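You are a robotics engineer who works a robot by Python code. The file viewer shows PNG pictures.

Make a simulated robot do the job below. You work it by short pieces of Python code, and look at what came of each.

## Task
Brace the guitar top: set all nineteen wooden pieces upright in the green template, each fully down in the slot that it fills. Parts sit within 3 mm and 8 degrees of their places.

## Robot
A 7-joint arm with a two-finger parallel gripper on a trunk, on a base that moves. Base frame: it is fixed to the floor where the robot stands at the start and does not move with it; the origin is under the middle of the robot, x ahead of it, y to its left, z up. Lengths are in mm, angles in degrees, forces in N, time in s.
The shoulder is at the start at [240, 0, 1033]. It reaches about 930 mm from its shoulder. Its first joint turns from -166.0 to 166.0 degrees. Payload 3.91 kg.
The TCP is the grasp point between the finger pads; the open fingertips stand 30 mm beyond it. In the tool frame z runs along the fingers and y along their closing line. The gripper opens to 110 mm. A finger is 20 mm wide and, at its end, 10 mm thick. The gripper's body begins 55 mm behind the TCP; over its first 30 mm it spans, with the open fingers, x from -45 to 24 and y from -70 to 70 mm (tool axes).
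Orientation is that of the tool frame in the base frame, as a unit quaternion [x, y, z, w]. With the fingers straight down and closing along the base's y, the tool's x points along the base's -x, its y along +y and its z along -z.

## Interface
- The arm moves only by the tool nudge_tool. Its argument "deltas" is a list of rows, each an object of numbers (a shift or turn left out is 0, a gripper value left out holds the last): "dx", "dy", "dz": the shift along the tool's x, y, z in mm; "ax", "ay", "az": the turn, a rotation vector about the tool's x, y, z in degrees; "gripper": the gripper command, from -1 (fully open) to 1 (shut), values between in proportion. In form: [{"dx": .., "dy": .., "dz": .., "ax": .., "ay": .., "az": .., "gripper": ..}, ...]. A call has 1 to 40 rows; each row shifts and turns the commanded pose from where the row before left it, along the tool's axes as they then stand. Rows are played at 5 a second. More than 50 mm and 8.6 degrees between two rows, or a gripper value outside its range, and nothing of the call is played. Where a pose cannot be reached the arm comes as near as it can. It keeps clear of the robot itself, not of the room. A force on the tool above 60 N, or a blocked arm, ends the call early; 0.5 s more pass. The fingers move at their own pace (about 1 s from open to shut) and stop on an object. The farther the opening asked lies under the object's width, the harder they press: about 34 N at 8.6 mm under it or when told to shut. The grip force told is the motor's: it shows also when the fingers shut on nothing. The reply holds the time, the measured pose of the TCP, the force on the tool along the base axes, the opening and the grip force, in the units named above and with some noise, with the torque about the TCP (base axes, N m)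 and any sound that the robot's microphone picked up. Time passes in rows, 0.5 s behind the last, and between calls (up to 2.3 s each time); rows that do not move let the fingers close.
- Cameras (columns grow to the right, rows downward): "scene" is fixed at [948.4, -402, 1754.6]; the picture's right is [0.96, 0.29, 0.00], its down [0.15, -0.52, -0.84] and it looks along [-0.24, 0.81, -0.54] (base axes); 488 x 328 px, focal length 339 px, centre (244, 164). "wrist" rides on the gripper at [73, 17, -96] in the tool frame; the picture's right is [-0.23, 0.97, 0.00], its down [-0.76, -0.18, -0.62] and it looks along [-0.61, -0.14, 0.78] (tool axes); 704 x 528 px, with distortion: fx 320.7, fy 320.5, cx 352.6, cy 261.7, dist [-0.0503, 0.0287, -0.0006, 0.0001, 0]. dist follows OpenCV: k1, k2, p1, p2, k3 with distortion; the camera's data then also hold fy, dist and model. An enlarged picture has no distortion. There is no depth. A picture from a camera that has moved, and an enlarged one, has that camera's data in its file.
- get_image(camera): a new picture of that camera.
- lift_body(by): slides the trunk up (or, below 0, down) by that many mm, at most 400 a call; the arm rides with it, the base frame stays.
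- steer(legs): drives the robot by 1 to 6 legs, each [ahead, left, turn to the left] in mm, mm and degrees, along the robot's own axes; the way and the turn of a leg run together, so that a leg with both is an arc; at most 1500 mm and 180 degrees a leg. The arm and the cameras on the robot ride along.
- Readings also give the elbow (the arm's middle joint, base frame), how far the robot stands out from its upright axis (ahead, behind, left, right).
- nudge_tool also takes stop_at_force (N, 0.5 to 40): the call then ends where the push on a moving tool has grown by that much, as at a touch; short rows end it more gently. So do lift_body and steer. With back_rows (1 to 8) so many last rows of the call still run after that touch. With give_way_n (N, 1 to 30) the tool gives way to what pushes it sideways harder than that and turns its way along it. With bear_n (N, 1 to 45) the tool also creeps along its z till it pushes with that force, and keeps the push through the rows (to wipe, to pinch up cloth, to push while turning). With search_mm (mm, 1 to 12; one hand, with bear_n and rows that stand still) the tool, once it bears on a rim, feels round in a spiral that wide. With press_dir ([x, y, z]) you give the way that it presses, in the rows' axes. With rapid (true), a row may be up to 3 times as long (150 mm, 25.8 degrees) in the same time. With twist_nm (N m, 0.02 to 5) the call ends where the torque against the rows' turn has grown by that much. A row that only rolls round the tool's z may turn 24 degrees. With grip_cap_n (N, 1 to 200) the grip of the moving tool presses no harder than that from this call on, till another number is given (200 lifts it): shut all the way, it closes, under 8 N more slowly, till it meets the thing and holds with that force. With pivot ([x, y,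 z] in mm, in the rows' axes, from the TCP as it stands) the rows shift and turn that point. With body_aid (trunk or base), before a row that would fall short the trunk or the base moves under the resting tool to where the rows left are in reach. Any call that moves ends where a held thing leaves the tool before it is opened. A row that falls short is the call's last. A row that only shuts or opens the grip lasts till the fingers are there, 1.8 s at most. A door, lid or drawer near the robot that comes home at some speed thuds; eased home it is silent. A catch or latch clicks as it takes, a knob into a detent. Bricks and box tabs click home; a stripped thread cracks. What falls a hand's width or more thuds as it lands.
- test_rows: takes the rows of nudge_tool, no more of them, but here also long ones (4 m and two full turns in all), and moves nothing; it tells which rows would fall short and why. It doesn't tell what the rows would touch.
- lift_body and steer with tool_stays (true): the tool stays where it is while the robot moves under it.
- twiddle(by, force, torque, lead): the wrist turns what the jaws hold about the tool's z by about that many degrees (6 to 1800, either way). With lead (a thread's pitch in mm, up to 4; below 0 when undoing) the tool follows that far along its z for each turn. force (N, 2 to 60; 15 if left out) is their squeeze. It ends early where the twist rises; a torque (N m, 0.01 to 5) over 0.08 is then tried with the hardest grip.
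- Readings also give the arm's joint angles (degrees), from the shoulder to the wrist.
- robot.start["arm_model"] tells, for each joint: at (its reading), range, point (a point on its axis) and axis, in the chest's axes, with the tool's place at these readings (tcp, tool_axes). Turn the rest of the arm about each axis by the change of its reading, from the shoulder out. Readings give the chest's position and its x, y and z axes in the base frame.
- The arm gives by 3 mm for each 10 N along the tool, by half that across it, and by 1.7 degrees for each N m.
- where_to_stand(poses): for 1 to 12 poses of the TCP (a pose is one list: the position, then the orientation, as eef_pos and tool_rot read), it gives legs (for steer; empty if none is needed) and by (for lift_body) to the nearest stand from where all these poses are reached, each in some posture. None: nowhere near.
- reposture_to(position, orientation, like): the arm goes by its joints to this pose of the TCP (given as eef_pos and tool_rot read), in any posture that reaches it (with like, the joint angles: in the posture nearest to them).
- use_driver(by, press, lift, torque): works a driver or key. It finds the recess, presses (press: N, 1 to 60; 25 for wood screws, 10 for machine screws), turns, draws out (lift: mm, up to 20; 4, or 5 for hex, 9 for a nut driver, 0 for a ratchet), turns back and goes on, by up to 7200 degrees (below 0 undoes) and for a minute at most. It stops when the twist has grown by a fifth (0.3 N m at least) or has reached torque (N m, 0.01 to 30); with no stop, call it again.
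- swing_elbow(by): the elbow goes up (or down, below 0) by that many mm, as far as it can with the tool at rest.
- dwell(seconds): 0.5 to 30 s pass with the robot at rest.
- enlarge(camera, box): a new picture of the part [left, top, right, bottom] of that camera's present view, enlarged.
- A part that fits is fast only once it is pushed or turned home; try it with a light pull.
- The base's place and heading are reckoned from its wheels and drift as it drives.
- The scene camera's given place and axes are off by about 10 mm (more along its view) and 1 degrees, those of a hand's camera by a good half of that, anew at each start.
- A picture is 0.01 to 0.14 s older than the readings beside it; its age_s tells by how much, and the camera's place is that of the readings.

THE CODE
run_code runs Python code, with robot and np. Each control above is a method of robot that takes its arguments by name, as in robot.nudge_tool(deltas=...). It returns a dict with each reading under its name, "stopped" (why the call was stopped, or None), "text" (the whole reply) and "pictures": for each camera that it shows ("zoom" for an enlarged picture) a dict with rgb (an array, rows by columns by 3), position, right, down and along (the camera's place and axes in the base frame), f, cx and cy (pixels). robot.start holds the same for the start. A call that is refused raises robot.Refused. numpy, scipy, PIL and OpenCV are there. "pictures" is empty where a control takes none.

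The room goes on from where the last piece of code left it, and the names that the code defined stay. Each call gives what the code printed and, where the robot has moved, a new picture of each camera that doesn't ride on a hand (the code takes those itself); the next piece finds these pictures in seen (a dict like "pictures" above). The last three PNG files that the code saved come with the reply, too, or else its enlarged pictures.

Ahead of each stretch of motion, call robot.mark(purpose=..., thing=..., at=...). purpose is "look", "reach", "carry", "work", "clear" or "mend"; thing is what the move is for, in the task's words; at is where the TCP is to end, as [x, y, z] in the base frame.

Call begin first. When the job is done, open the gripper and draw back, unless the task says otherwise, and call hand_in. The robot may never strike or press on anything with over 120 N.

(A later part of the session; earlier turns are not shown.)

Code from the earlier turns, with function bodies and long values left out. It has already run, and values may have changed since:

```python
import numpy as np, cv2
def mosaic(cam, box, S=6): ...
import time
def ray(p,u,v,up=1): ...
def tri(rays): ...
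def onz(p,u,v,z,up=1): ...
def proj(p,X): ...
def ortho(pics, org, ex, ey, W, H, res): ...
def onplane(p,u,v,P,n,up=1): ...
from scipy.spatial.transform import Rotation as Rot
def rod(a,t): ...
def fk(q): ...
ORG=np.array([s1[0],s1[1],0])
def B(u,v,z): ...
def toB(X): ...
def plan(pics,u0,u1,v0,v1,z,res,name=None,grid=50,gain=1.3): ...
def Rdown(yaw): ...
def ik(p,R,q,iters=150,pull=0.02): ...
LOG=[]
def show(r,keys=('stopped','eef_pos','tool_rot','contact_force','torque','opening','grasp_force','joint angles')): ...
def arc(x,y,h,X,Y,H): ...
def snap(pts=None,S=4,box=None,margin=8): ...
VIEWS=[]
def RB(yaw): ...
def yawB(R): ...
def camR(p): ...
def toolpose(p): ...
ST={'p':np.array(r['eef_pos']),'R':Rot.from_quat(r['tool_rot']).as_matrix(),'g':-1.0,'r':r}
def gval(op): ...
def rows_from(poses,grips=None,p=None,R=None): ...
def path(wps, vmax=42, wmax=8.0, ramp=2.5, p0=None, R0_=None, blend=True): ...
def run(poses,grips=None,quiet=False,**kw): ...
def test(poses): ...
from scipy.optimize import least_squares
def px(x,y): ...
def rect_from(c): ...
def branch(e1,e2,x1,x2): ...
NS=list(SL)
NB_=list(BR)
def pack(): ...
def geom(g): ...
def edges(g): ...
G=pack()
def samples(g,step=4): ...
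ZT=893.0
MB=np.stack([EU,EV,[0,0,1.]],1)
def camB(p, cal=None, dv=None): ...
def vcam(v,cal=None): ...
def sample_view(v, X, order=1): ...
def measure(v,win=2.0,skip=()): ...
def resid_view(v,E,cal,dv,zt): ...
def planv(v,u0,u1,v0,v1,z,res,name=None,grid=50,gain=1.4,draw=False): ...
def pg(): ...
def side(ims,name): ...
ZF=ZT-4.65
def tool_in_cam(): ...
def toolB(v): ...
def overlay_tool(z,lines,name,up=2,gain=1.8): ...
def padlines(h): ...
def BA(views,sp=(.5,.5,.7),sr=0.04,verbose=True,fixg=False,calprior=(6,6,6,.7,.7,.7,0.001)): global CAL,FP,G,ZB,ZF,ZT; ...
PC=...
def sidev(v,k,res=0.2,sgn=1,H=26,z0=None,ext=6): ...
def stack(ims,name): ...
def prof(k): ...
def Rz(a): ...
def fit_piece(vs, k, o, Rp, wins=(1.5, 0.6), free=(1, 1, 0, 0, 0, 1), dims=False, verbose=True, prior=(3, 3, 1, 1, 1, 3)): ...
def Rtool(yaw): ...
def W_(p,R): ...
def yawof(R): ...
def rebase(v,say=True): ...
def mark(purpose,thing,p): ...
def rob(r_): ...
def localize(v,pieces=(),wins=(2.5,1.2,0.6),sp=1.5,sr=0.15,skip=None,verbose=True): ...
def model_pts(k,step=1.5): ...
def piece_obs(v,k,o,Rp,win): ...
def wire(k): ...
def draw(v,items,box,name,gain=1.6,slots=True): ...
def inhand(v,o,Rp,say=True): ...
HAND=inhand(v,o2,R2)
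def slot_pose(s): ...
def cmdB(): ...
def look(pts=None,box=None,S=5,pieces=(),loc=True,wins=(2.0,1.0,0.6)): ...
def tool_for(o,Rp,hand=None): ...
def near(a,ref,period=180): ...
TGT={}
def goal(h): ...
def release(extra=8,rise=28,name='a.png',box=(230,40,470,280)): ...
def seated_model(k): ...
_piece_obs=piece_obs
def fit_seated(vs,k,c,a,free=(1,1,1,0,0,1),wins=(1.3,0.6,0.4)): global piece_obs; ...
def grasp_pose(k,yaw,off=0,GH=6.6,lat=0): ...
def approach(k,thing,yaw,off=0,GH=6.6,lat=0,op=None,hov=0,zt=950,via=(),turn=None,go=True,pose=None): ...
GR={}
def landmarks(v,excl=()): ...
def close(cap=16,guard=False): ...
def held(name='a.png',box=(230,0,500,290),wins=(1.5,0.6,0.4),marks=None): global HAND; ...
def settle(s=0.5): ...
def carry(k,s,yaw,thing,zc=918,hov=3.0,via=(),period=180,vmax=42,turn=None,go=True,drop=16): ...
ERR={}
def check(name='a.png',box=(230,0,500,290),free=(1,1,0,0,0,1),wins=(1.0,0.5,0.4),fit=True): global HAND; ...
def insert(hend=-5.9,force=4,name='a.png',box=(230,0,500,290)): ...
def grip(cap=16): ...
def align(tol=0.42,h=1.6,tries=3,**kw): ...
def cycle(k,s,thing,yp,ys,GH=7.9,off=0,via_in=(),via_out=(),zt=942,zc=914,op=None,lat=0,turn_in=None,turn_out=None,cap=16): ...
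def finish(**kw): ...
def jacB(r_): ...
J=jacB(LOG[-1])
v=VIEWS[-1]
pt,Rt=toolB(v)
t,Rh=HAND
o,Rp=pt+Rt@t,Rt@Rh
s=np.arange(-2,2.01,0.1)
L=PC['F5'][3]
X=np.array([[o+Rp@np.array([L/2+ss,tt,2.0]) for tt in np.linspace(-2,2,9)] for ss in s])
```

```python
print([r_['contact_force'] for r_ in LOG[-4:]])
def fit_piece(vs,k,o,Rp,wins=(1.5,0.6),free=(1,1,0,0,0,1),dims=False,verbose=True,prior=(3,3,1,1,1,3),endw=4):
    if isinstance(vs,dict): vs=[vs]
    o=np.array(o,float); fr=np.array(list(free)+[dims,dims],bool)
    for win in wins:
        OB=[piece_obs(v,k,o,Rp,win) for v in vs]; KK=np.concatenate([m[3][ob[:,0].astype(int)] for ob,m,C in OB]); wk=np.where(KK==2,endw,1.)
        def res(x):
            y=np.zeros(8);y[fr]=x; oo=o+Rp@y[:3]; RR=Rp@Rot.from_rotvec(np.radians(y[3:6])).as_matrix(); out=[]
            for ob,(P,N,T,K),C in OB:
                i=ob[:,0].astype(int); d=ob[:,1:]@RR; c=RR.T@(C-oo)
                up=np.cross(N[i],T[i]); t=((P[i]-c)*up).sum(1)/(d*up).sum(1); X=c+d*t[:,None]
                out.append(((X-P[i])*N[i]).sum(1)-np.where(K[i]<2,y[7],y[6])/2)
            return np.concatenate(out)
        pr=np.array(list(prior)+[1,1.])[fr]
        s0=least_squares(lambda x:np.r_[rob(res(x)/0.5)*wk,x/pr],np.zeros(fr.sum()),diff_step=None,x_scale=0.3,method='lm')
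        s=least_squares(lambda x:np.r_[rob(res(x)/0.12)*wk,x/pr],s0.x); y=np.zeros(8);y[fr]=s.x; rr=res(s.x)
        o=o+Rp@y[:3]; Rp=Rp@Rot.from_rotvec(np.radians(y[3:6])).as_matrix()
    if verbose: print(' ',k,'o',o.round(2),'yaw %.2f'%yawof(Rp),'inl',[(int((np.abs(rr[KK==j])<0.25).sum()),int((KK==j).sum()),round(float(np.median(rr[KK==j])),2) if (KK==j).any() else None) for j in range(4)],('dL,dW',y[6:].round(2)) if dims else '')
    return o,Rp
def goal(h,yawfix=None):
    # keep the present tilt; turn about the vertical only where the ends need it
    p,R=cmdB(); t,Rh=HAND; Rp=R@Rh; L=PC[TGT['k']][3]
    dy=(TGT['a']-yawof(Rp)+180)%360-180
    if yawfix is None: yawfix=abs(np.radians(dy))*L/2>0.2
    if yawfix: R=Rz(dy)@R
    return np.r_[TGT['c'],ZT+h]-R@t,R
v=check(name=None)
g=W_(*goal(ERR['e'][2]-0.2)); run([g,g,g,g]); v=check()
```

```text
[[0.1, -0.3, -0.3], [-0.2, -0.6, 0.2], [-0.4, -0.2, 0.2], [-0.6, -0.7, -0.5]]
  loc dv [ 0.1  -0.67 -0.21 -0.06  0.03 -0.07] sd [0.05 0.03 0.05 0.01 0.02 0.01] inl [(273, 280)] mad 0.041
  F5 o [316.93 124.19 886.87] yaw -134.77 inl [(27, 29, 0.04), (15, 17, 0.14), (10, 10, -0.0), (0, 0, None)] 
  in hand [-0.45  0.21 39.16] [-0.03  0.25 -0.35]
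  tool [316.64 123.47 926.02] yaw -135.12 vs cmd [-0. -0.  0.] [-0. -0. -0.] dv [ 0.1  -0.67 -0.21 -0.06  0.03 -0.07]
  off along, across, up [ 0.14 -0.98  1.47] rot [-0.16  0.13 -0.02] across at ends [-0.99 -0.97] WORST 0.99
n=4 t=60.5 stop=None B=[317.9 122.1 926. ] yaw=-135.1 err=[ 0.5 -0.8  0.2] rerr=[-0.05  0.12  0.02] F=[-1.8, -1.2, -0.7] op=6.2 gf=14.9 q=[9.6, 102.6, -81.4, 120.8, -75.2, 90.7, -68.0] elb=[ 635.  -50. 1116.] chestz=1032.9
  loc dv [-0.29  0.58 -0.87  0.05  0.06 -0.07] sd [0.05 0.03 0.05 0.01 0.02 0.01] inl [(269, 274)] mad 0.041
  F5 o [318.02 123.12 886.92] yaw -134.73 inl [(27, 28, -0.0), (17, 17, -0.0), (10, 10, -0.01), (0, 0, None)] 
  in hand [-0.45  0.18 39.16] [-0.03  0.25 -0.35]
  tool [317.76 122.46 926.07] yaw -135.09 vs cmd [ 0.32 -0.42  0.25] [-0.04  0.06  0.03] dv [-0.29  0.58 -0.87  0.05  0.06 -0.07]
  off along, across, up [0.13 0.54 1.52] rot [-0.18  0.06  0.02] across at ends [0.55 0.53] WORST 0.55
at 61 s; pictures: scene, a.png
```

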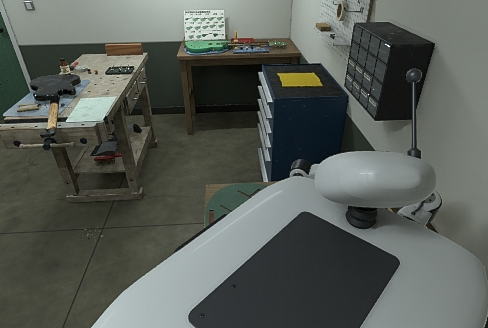

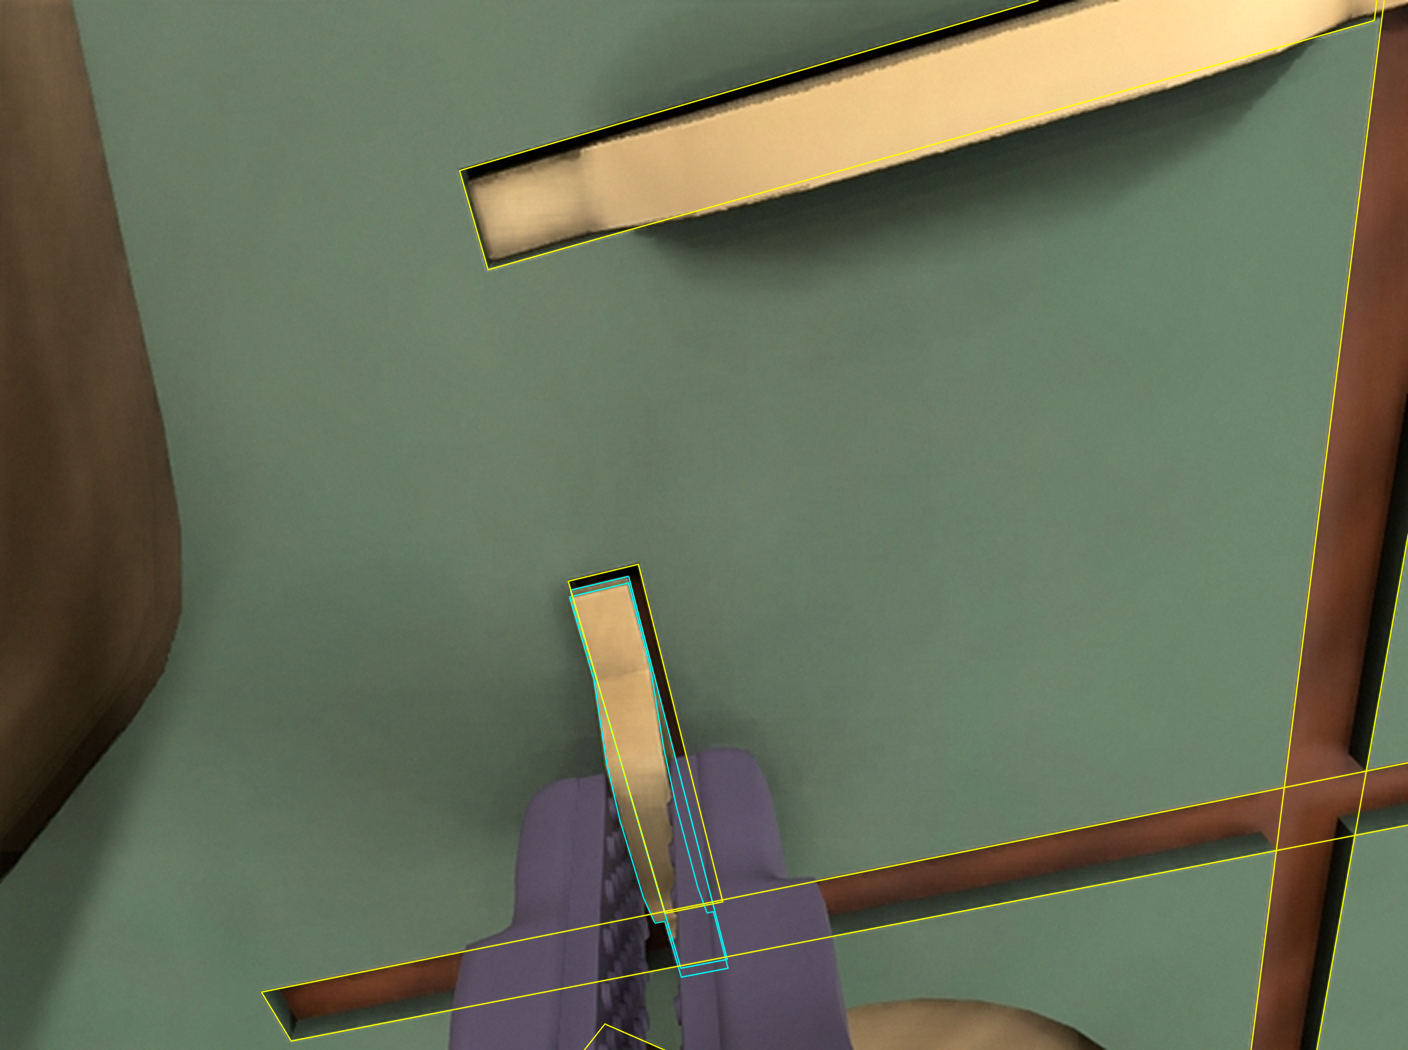

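```python
def goal(h,yawfix=None,shrink=0.35,minfrac=0.35):
    p,R=cmdB(); t,Rh=HAND; Rp=R@Rh; L=PC[TGT['k']][3]; o=p+R@t
    dy=(TGT['a']-yawof(Rp)+180)%360-180
    if yawfix is None: yawfix=abs(np.radians(dy))*L/2>0.2
    if yawfix: R=Rz(np.sign(dy)*max(abs(dy)-0.12,abs(dy)*0.4))@R
    d=TGT['c']-o[:2]; n=np.linalg.norm(d); d=d*max(1-shrink/max(n,1e-6),minfrac)
    return np.r_[o[:2]+d,ZT+h]-R@t,R
def insert(hend=-5.9,force=4,name='a.png',box=(230,0,500,290)):
    h=ERR['e'][2]; hs=[]
    if ERR['worst']>0.3 and h<2.6: h-=0.3; hs.append(h)
    while h>hend+1e-6:
        h=max(hend,h-(1.8 if h>hend+2.6 else 0.9)); hs.append(h)
    r=run([W_(*goal(h)) for h in hs],stop_at_force=force)
    keep=(ST['p'].copy(),ST['R'].copy())
    v=check(name,box,fit=False)
    if not r['stopped']: ST['p'],ST['R']=keep
    return v
v=insert()
```

```text
n=6 t=62.3 stop=stopped in row 6: the force on the tool changed by as much as was asked; the commanded pose now lies on the row's line, as far along as the tool got B=[316.5 123.3 920.4] yaw=-135.2 err=[-1.1  0.6  1.8] rerr=[ 0.13 -0.12 -0.11] F=[-1.3, -1.6, 0.8] op=6.2 gf=14.1 q=[9.5, 102.3, -82.0, 120.9, -75.7, 90.4, -67.9] elb=[ 633.  -49. 1115.] chestz=1032.9
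  loc dv [ 0.24 -1.19 -0.54  0.01  0.02  0.04] sd [0.05 0.03 0.05 0.01 0.02 0.01] inl [(257, 262)] mad 0.041
  tool [317.31 122.94 921.42] yaw -135.15 vs cmd [ 0.76 -0.35  1.02] [-0.09  0.14  0.04] dv [ 0.24 -1.19 -0.54  0.01  0.02  0.04]
  off along, across, up [ 0.1  -0.1  -3.13] rot [-0.16  0.07 -0.05] across at ends [-0.13 -0.08] WORST 0.13
at 62 s; pictures: scene, a.png
```

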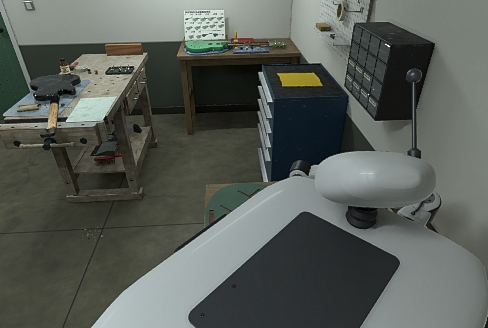

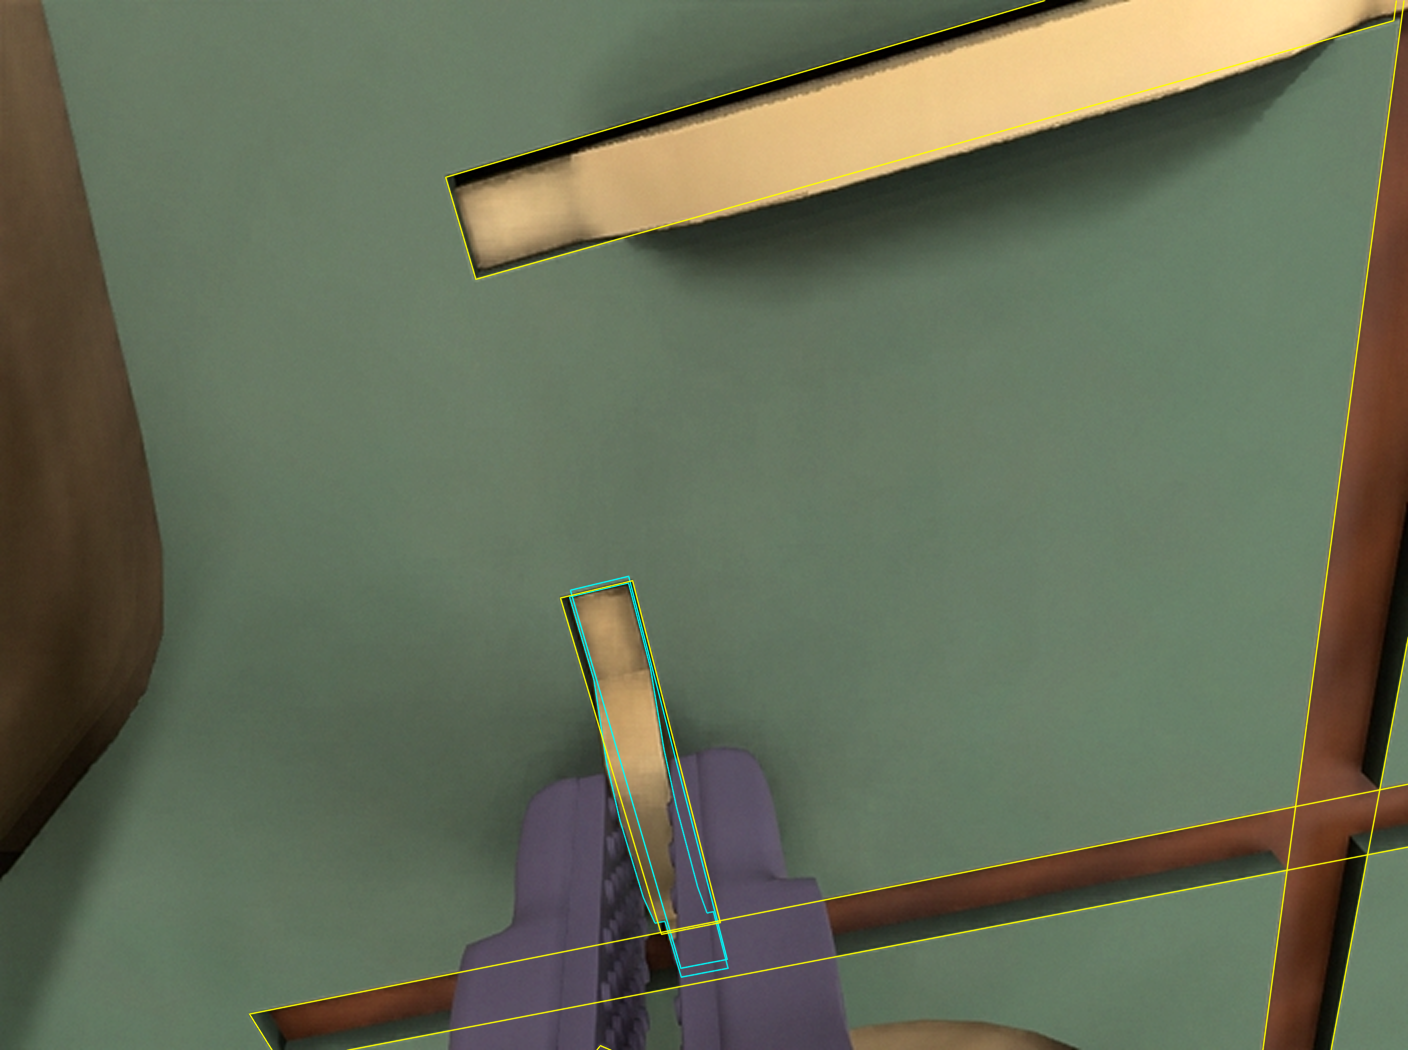

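```python
def fit_seated(vs,k,c,a,free=(1,1,1,0,0,1),wins=(1.0,0.6,0.4),verbose=True):
    global piece_obs
    def po(v,k,o,Rp,win):
        ob,(P,N,T,K),C=_piece_obs(v,k,o,Rp,win); i=ob[:,0].astype(int)
        c_=Rp.T@(C-o); lat=((c_-P[i])*N[i]).sum(1); hid=(ZT-ZF-P[i,2])*np.maximum(lat,0)/c_[2]>0.3
        return ob[(P[i,2]>0.5)&~hid],(P,N,T,K),C
    piece_obs=po
    try: o,Rp=fit_piece(vs,k,np.r_[c,ZF],Rz(a),wins=wins,free=free,prior=(.3,.5,2,1,1,1),endw=1,verbose=verbose)
    finally: piece_obs=_piece_obs
    Rs=Rz(a); print('  seated',k,': along, across, above floor',(Rs.T@(o-np.r_[c,ZF])).round(2),'rot',np.degrees(Rot.from_matrix(Rs.T@Rp).as_rotvec()).round(2))
    return o,Rp
v=release(name='c.png',box=(230,0,530,340))
ZBOARD=ZT-7.4
side([planv(VIEWS[0],360,480,340,420,ZBOARD,0.2,grid=10),planv(VIEWS[0],260,380,-10,70,ZBOARD,0.2,grid=10)],'a.png')
```

```text
n=5 t=63.8 stop=None B=[318.6 124.5 948.8] yaw=-135.2 err=[ 1.3  1.6 -0.6] rerr=[ 0.13 -0.1  -0.04] F=[-0.3, -0.7, 0.3] op=15.2 gf=0.1 q=[9.6, 104.1, -78.9, 119.4, -72.7, 92.4, -68.7] elb=[ 635.  -55. 1126.] chestz=1032.9
  loc dv [ 0.48  0.1  -0.48  0.01  0.13 -0.06] sd [0.05 0.03 0.04 0.01 0.01 0.01] inl [(338, 341)] mad 0.038
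  tool [318.51 123.89 948.69] yaw -135.15 vs cmd [ 1.2   0.95 -0.73] [ 0.01 -0.01  0.01] dv [ 0.48  0.1  -0.48  0.01  0.13 -0.06]
  F5 o [317.61 123.52 881.99] yaw -134.60 inl [(37, 37, -0.0), (9, 9, -0.02), (0, 0, None), (9, 10, 0.02)] 
  seated F5 : along, across, above floor [ 0.14 -0.03  1.25] rot [0.   0.   0.16]
at 64 s; pictures: scene, c.png, a.png
```

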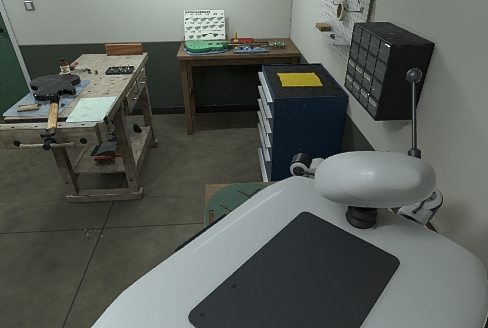

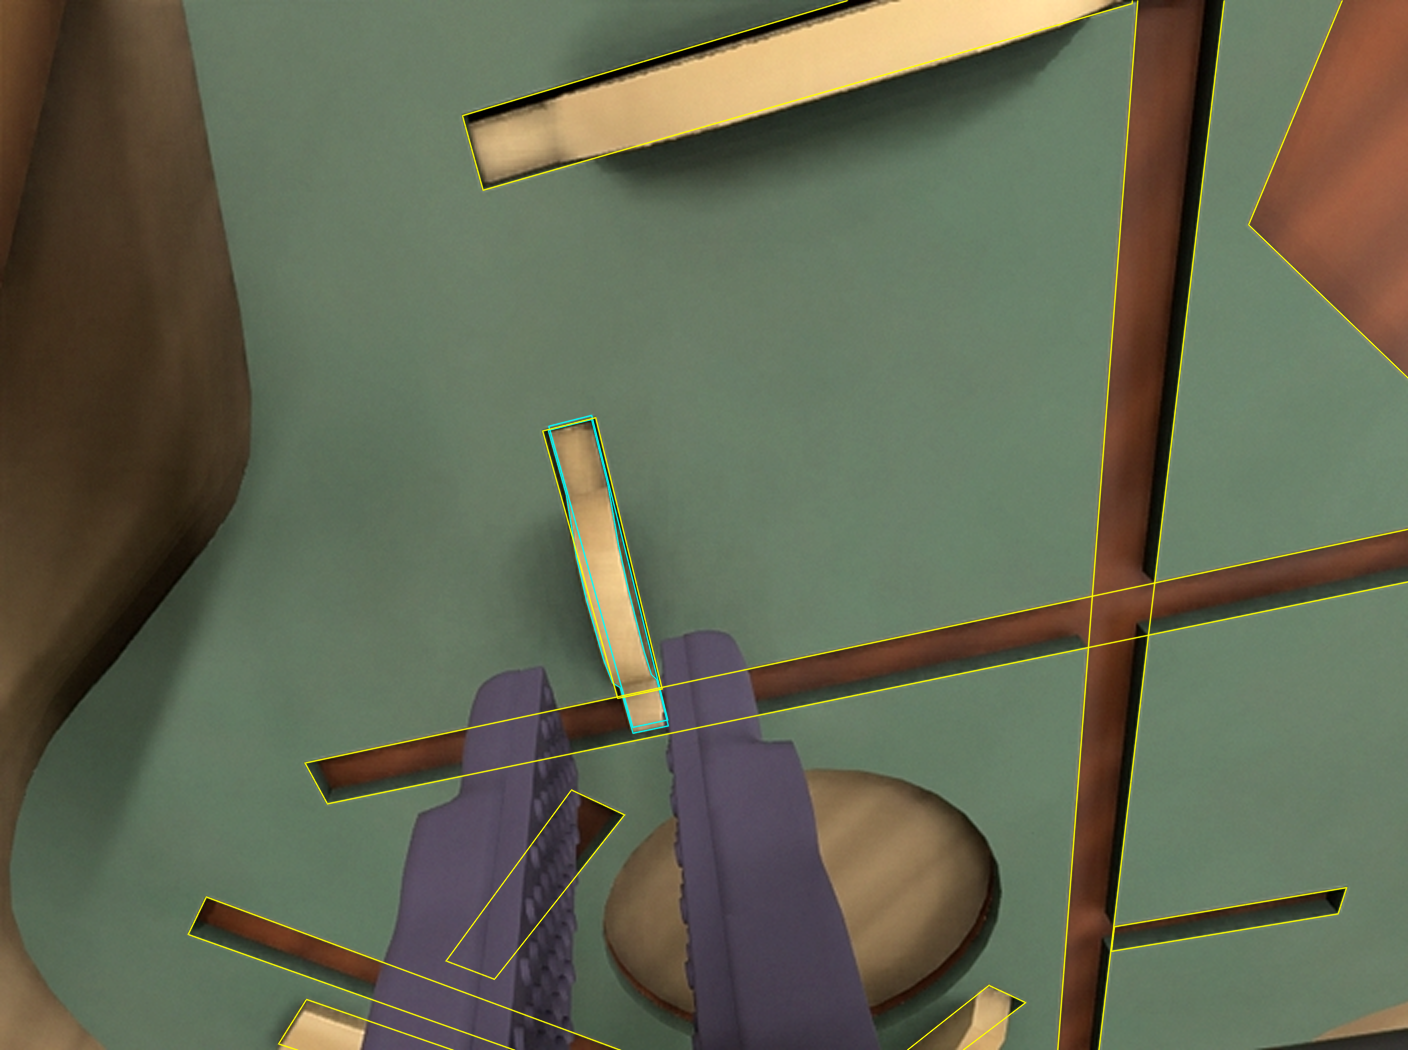

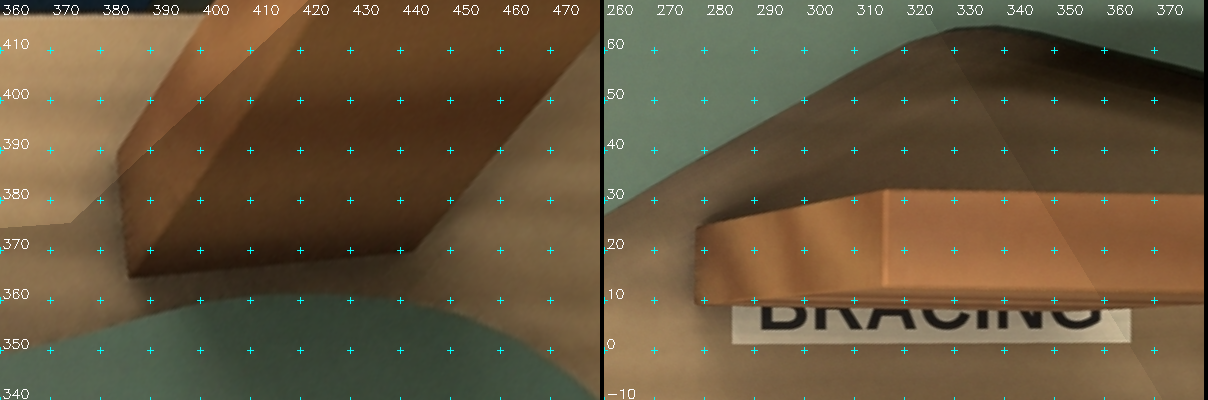

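```python
BOXES={'TB':(np.array([278,8,860.]),np.array([354,25,962.])),'NB':(np.array([383,364,860.]),np.array([443,396,962.])),'wall':(np.array([841,-2000,0.]),np.array([1000,2000,3000.])),'cab':(np.array([670,395,1150.]),np.array([900,900,1500.]))}
def toolpts(op):
    g=lambda xs,ys,zs: np.array(np.meshgrid(xs,ys,zs)).reshape(3,-1).T
    return np.r_[g([-10,10],[-op/2-11,0,op/2+11],np.linspace(2,31,4)),g([-10,10],[-op/2-17,0,op/2+17],np.linspace(-55,2,6)),g(np.linspace(-45,24,6),np.linspace(-57,57,9),[-55,-80,-105]),g([55,80,105],[-8,16,40],[-68,-95,-120]),g([-50,0,50],[-50,0,50],[-205,-255])]
def clearance(ps,k=None,op=20,excl=()):
    P=toolpts(op)
    if k is not None:
        L,W=PC[k][3:5]; t,Rh=HAND; Q=np.array(np.meshgrid(np.linspace(-L/2,L/2,int(L/8)+2),[-W/2,W/2],[0])).reshape(3,-1).T; P=np.r_[P,t+Q@Rh.T]
    pp=[(ST['p'],ST['R'])]+list(ps); out={}
    for (p0,R0_),(p1,R1) in zip(pp[:-1],pp[1:]):
        for f in (0.25,0.5,0.75,1):
            X=((1-f)*(p0+P@R0_.T)+f*(p1+P@R1.T)-ORG)@MB
            for n,(lo,hi) in BOXES.items():
                if n in excl: continue
                out[n]=min(out.get(n,1e9),float(np.linalg.norm(np.maximum(np.maximum(lo-X,X-hi),0),axis=1).min()))
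    return {n:round(d,1) for n,d in out.items()}
_test=test; MINCL=6; EXCL=set()
def test(poses):
    heldk=GR.get('k') if ST['r']['grasp_force']>4 else None
    cl=clearance(poses,heldk,op=max(ST['r']['opening'],22),excl=EXCL); print('  clearance',cl)
    if min(cl.values())<MINCL: return 'TOO NEAR'
    return _test(poses)
def cycle(k,s,thing,yp,ys,GH=7.6,off=0,via_in=(),via_out=(),zt=942,zc=914,op=None,lat=0,turn_in=None,turn_out=None,cap=16):
    r=approach(k,thing,yp,GH=GH,off=off,zt=zt,via=via_in,op=op,lat=lat,turn=turn_in); assert r is not None and not r['stopped']
    r=grip(cap); v=held('a.png'); assert abs(r['opening']-PC[k][4])<2 and abs(HAND[0][1])<0.6
    r=carry(k,s,ys,thing,zc=zc,via=via_out,turn=turn_out,hov=4.0); assert r is not None and not r['stopped']
    v=check(name='a.png'); return finish()
def align(tol=0.5,tries=3,**kw):
    for i in range(tries):
        if ERR['worst']<=tol: return True
        h0=ERR['e'][2]; h1=max(h0*0.5,min(1.4,h0-0.1))
        g=W_(*goal(h1)); run([W_(*goal(h0-0.6*(h0-h1))),g,g,g],quiet=True); check(**kw)
    return ERR['worst']<=tol+0.1
def finish(**kw):
    if not align(name='a.png',**kw): print('NOT ALIGNED'); return False
    v=insert(name='b.png')
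    if ERR['e'][2]>-3.0: print('NOT DOWN'); return False
    v=release(name='c.png',box=(230,0,530,340)); return True
cycle('F1','fNl','long finger brace',100,45,via_out=[(440,292)])
```

```text
clearance {'TB': 58.9, 'NB': 50.2, 'wall': 219.5, 'cab': 71.1}
n=19 t=68.0 stop=None B=[557.7 352.6 896.9] yaw=99.6 err=[-0.2 -0.5 -1. ] rerr=[0.   0.   0.03] F=[0.2, -0.3, 0.5] op=21.0 gf=0.0 q=[-0.2, 101.8, -99.3, 57.4, -75.0, 88.7, 1.7] elb=[ 593.   -8. 1102.] chestz=1032.9
n=1 t=69.4 stop=None B=[557.3 353.1 897.3] yaw=99.3 err=[-0.5  0.  -0.6] rerr=[ 0.    0.   -0.23] F=[-0.2, 0.1, -0.6] op=6.1 gf=13.4 q=[-0.2, 101.9, -99.3, 57.4, -75.0, 88.8, 1.7] elb=[ 593.   -8. 1102.] chestz=1032.9
  loc dv [-1.29 -0.41 -0.01  0.08 -0.14 -0.01] sd [0.04 0.04 0.05 0.02 0.01 0.01] inl [(41, 41), (145, 159), (14, 14), (0, 1), (44, 74), (226, 237), (56, 69), (144, 148)] mad 0.072
  tool [557.54 353.5  898.62] yaw 99.45 vs cmd [-0.31  0.4   0.74] [ 0.06 -0.   -0.08] dv [-1.29 -0.41 -0.01  0.08 -0.14 -0.01]
  by survey: x in hand -0.45, was off sideways 0.24
  F1 o [557.45 353.1  860.27] yaw 99.59 inl [(35, 43, -0.02), (38, 38, -0.01), (10, 10, 0.0), (0, 0, None)] 
  in hand [-0.42 -0.17 38.34] [ 0.01 -0.06 -0.13]
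  clearance {'TB': 199.4, 'NB': 25.0, 'wall': 219.8, 'cab': 71.4}
n=18 t=73.1 stop=None B=[240.4 292.6 927.1] yaw=45.6 err=[-0.1 -0.7 -0.6] rerr=[-0.27  0.16  0.51] F=[-0.7, -0.3, 0.5] op=6.1 gf=13.8 q=[-17.4, 109.6, -98.5, 80.3, -68.9, 85.2, 94.5] elb=[ 499.   37. 1147.] chestz=1033.2
  loc dv [ 0.31 -1.95 -0.31  0.02 -0.07  0.  ] sd [0.08 0.05 0.05 0.01 0.02 0.01] inl [(268, 271)] mad 0.047
  F1 o [241.89 291.96 889.2 ] yaw 45.84 inl [(37, 43, -0.01), (31, 39, -0.02), (10, 10, -0.0), (0, 0, None)] 
  in hand [-0.01  0.15 38.34] [ 0.01 -0.06 -0.24]
  tool [242.02 292.14 927.54] yaw 45.60 vs cmd [ 1.52 -1.15 -0.19] [-0.14  0.39  0.47] dv [ 0.31 -1.95 -0.31  0.02 -0.07  0.  ]
  off along, across, up [ 0.41 -2.09  3.81] rot [0.18 0.38 0.58] across at ends [-1.62 -2.55] WORST 2.55
  loc dv [ 0.76 -1.58 -0.78 -0.07 -0.06 -0.06] sd [0.08 0.05 0.05 0.01 0.02 0.01] inl [(266, 272)] mad 0.045
  F1 o [240.62 292.07 888.21] yaw 45.33 inl [(37, 42, -0.01), (31, 39, -0.02), (10, 10, -0.0), (0, 0, None)] 
  in hand [-0.01  0.14 38.34] [ 0.01 -0.06 -0.23]
  tool [240.43 292.27 926.55] yaw 45.09 vs cmd [-0.12 -0.86  0.91] [-0.03 -0.5  -0.04] dv [ 0.76 -1.58 -0.78 -0.07 -0.06 -0.06]
  off along, across, up [-0.4  -1.11  2.81] rot [-0.2   0.05  0.07] across at ends [-1.06 -1.16] WORST 1.16
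  loc dv [-0.37 -0.17  1.58 -0.07 -0.04  0.02] sd [0.08 0.05 0.05 0.01 0.02 0.01] inl [(261, 265)] mad 0.047
  F1 o [240.69 292.96 886.21] yaw 45.32 inl [(37, 45, -0.03), (31, 39, -0.05), (9, 10, 0.01), (0, 0, None)] 
  in hand [-0.25  0.14 38.34] [ 0.01 -0.06 -0.25]
  tool [240.71 293.39 924.55] yaw 45.07 vs cmd [ 0.64  0.37 -0.59] [-0.1   0.07 -0.02] dv [-0.37 -0.17  1.58 -0.07 -0.04  0.02]
  off along, across, up [ 0.28 -0.53  0.82] rot [-0.22  0.17  0.06] across at ends [-0.48 -0.58] WORST 0.58
  loc dv [-0.33 -0.25  1.53 -0.07 -0.05  0.02] sd [0.08 0.05 0.05 0.01 0.02 0.01] inl [(263, 265)] mad 0.049
  F1 o [240.61 293.07 886.41] yaw 45.30 inl [(38, 44, -0.03), (29, 39, -0.03), (10, 10, -0.0), (0, 0, None)] 
  in hand [-0.03  0.14 38.34] [ 0.01 -0.06 -0.2 ]
  tool [240.42 293.28 924.75] yaw 45.11 vs cmd [-0.05 -0.18  0.3 ] [ 0.1  -0.08  0.03] dv [-0.33 -0.25  1.53 -0.07 -0.05  0.02]
  off along, across, up [ 0.3  -0.39  1.02] rot [-0.21  0.04  0.05] across at ends [-0.36 -0.43] WORST 0.43
n=6 t=77.5 stop=stopped in row 6: the force on the tool changed by as much as was asked; the commanded pose now lies on the row's line, as far along as the tool got B=[238.6 294.3 921.4] yaw=45.1 err=[-1.7  1.   3.6] rerr=[-0.05 -0.02 -0.05] F=[-0.4, 0.4, 0.9] op=6.1 gf=13.7 q=[-18.1, 109.2, -99.3, 80.0, -69.4, 85.0, 95.1] elb=[ 494.   39. 1152.] chestz=1033.2
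  loc dv [ 0.42 -2.53  0.3   0.02 -0.08  0.08] sd [0.08 0.05 0.05 0.01 0.02 0.01] inl [(257, 259)] mad 0.047
  tool [239.87 293.68 920.87] yaw 45.11 vs cmd [ 1.31 -0.61 -0.53] [ 0.08 -0.03  0.05] dv [ 0.42 -2.53  0.3   0.02 -0.08  0.08]
  off along, across, up [ 0.22  0.28 -2.86] rot [-0.21  0.01  0.05] across at ends [0.32 0.24] WORST 0.32
NOT DOWN
at 78 s; pictures: scene, a.png, b.png
```

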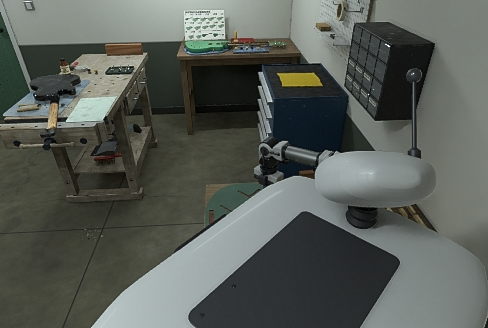

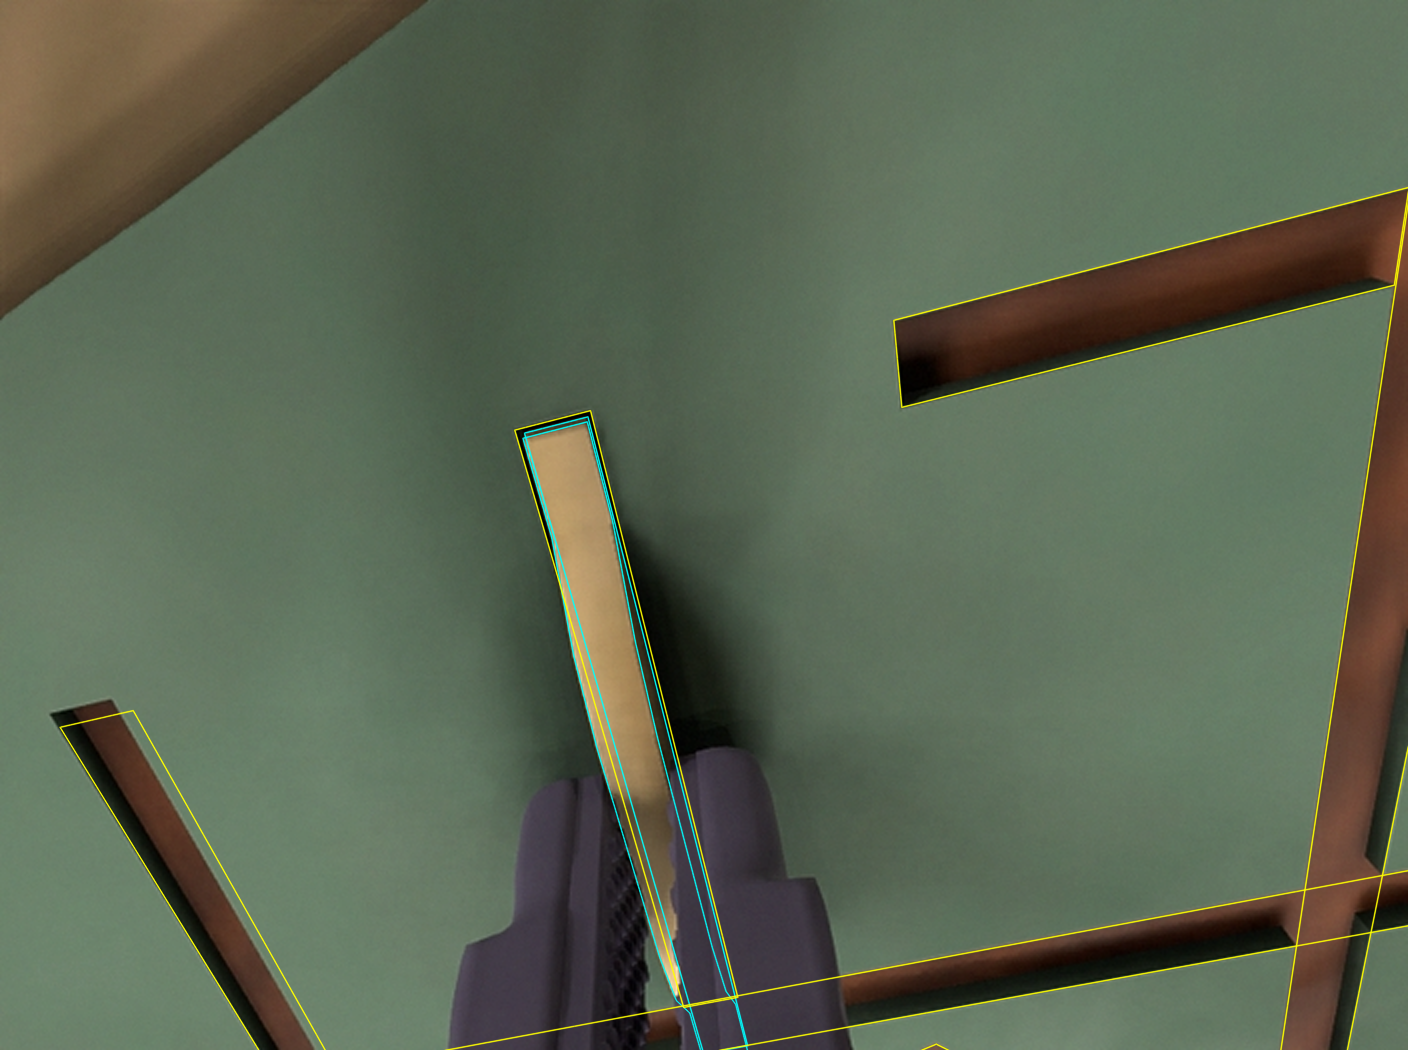

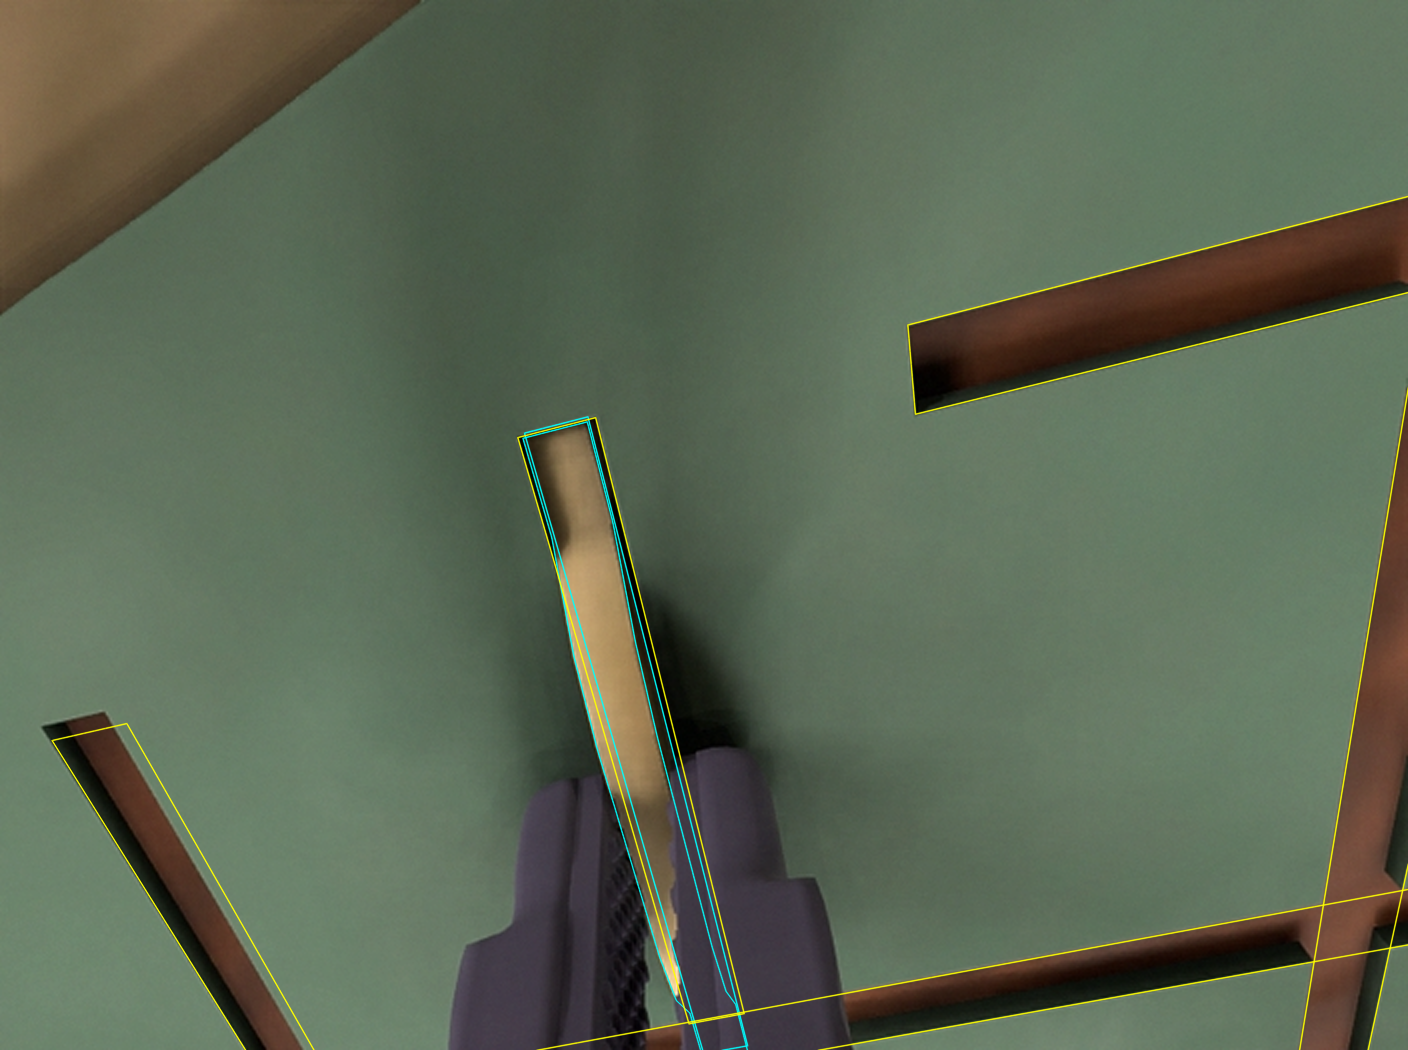

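```python
v=release(name='c.png',box=(230,0,530,340))
# fix the poorly seen slot by mirror symmetry, then refit everything
i=len(NS)+NB_.index('fNm'); j=len(NS)+NB_.index('fSm')
ca=G[5*NS.index('tail'):][:2]; cb=G[5*NS.index('neck'):][:2]; e=(cb-ca)/np.linalg.norm(cb-ca); n=np.array([-e[1],e[0]])
q=G[5*j:5*j+2]; G[5*i:5*i+2]=q-2*n*((q-ca)@n); G[5*i+2]=2*np.degrees(np.arctan2(e[1],e[0]))-G[5*j+2]; G[5*i+3]=G[5*j+3]; G[5*i+4]=G[5*j+4]
print([(n_,toolB(v)[0].round().tolist(),len(v.get('obs',[]))) for n_,v in enumerate(VIEWS)])
```

```text
n=5 t=79.3 stop=None B=[237.8 294.5 947.6] yaw=45.1 err=[-2.1  0.8 -1.3] rerr=[-0.08 -0.   -0.05] F=[-0.8, -0.8, -0.3] op=15.3 gf=0.0 q=[-18.4, 111.1, -97.7, 78.5, -67.8, 87.3, 94.4] elb=[ 489.   35. 1155.] chestz=1033.2
  loc dv [ 0.8  -0.92  0.25 -0.07  0.    0.  ] sd [0.06 0.05 0.05 0.01 0.02 0.01] inl [(297, 299)] mad 0.046
  tool [238.62 293.7  948.49] yaw 45.14 vs cmd [-1.25  0.02 -0.38] [ 0.02 -0.01  0.03] dv [ 0.8  -0.92  0.25 -0.07  0.    0.  ]
  F1 o [239.96 293.6  881.54] yaw 45.26 inl [(60, 60, 0.01), (0, 0, None), (0, 0, None), (5, 5, 0.01)] 
  seated F1 : along, across, above floor [0.22 0.45 0.8 ] rot [0. 0. 0.]
[(0, [190.0, 36.0, 1210.0], 1097), (1, [380.0, 152.0, 1110.0], 427), (2, [591.0, 235.0, 1034.0], 412), (3, [591.0, 238.0, 917.0], 208), (4, [591.0, 238.0, 897.0], 108), (5, [388.0, 258.0, 927.0], 326), (6, [385.0, 258.0, 923.0], 321), (7, [385.0, 258.0, 923.0], 316), (8, [385.0, 258.0, 923.0], 322), (9, [386.0, 258.0, 918.0], 323), (10, [386.0, 257.0, 944.0], 330), (11, [554.0, 156.0, 906.0], 207), (12, [554.0, 157.0, 906.0], 207), (13, [556.0, 157.0, 893.0], 160), (14, [453.0, 222.0, 921.0], 314), (15, [452.0, 222.0, 917.0], 292), (16, [452.0, 222.0, 944.0], 445), (17, [594.0, 89.0, 896.0], 17), (18, [240.0, 108.0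, 926.0], 377), (19, [239.0, 110.0, 922.0], 371), (20, [240.0, 110.0, 917.0], 356), (21, [240.0, 110.0, 944.0], 416), (22, [576.0, 23.0, 899.0], 0), (23, [318.0, 120.0, 928.0], 273), (24, [318.0, 124.0, 926.0], 279), (25, [317.0, 123.0, 925.0], 271), (26, [317.0, 123.0, 926.0], 280), (27, [317.0, 123.0, 926.0], 280), (28, [318.0, 122.0, 926.0], 274), (29, [317.0, 123.0, 921.0], 262), (30, [319.0, 124.0, 949.0], 341), (31, [558.0, 354.0, 899.0], 41), (32, [242.0, 292.0, 928.0], 271), (33, [240.0, 292.0, 927.0], 272), (34, [241.0, 293.0, 925.0], 265), (35, [240.0, 293.0, 925.0], 265), (36, [240.0, 294.0, 921.0], 259), (37, [239.0, 294.0, 948.0], 299)]
at 79 s; pictures: scene, c.png
```

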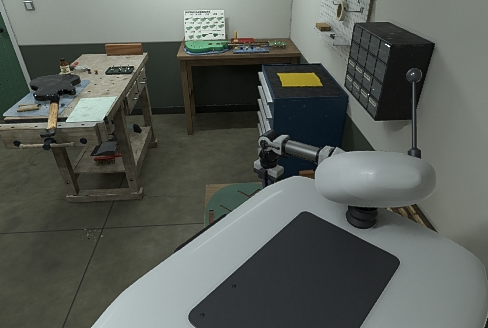

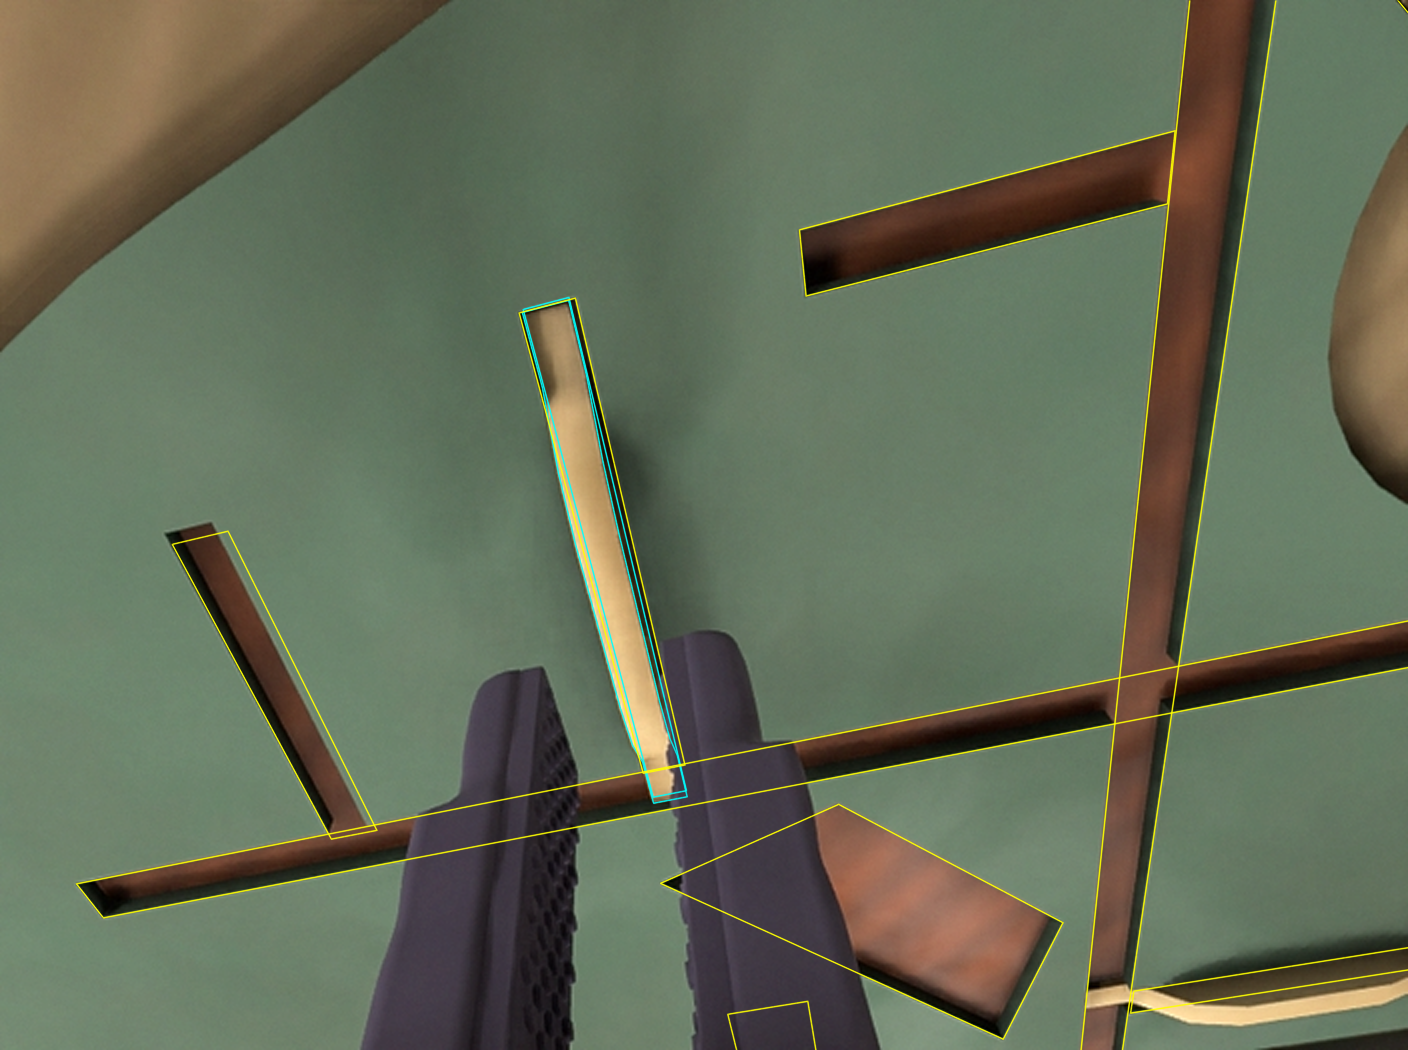

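```python
sel=[0,1,2,3,5,13,14,16,18,21,23,30,32,37]
filled_at={0:(),1:(),2:(),3:(),5:(),13:('shN',),14:('shN',),16:('shN','pop'),18:('shN','pop'),21:('shN','pop','fSl'),23:('shN','pop','fSl'),30:('shN','pop','fSl','fSs'),32:('shN','pop','fSl','fSs'),37:('shN','pop','fSl','fSs','fNl')}
t0=time.time()
for n_ in sel: measure(VIEWS[n_],0.7,skip=filled_at[n_])
Gold=G.copy(); ZTold=ZT
BA([VIEWS[n_] for n_ in sel],sp=(.9,.9,.9),sr=0.07); print(time.time()-t0); pg()
```

```text
0 1099 mad 0.03 dv [-0.63  0.44  0.01 -0.05 -0.08 -0.01]
1 427 mad 0.02 dv [ 0.27 -0.11  1.45 -0.04  0.03  0.04]
2 414 mad 0.014 dv [-0.49  0.95 -0.55 -0.08 -0.   -0.  ]
3 206 mad 0.006 dv [ 1.05 -0.31 -0.05 -0.02  0.01 -0.02]
4 326 mad 0.01 dv [-0.68  0.37  0.43  0.02  0.03  0.  ]
5 160 mad 0.006 dv [-0.19  1.26 -0.42 -0.04  0.02 -0.02]
6 314 mad 0.006 dv [ 0.38 -1.17  0.41 -0.03 -0.01 -0.04]
7 446 mad 0.008 dv [-0.61 -0.38 -0.33  0.06  0.02  0.05]
8 377 mad 0.008 dv [ 1.25  0.69 -0.35  0.04 -0.05  0.03]
9 416 mad 0.008 dv [-0.4  -0.14 -0.93  0.01 -0.05 -0.02]
10 273 mad 0.009 dv [-0.58 -0.25  0.83  0.06  0.09  0.  ]
11 341 mad 0.007 dv [ 0.3   0.43 -0.51 -0.02  0.09 -0.05]
12 288 mad 0.01 dv [-0.09 -1.41 -0.27  0.05 -0.05  0.02]
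13 316 mad 0.008 dv [ 0.43 -0.37  0.31 -0.04  0.04  0.01]
CAL [-1.952 -5.066  3.385  0.114  0.784  0.363  0.   ] sd [0.137 0.114 0.539 0.021 0.045 0.051 0.   ] ZT 885.52 0.48 FP [0.45 0.96] cam in tool [ 74.24  15.53 -88.59]
16.116487979888916
tail [ 12.76 199.91  90.23  77.2   17.26]
cleatA [ 64.73 200.13 135.16  19.27  19.26]
cleatB [161.57 200.53 135.15  19.25  19.26]
X1 [242.81 169.08  45.23 390.85  10.35]
X2 [251.4  223.85 135.23 365.87  10.33]
shN [385.08 258.38   0.24  57.22  12.29]
shS [385.55 144.51   0.23  57.26  12.32]
trans [428.26 201.63  90.23 231.03  13.31]
pop [452.23 201.7   90.24 171.14  19.3 ]
neck [483.21 201.85  90.23  59.26  27.31]
toneL [ 47.39 264.44 -44.77 198.08   8.33]
toneS [ 54.91 158.51 -44.77 119.32   8.34]
fSm [215.17  41.73 135.22  64.59   8.31]
fSl [273.65  75.2  135.24  82.1    8.27]
fSs [296.63 102.81  45.24  49.16   8.34]
fNs [295.83 299.36 -44.77  48.69   8.33]
fNl [ 272.64  326.81 -134.76   83.05    8.3 ]
fNm [ 213.88  359.75 -134.78   64.59    8.32]
[[188.69 251.65]
 [225.04 233.16]
 [225.31 168.41]
 [189.09 149.6 ]]
at 79 s; pictures: none, as the robot has not moved
```

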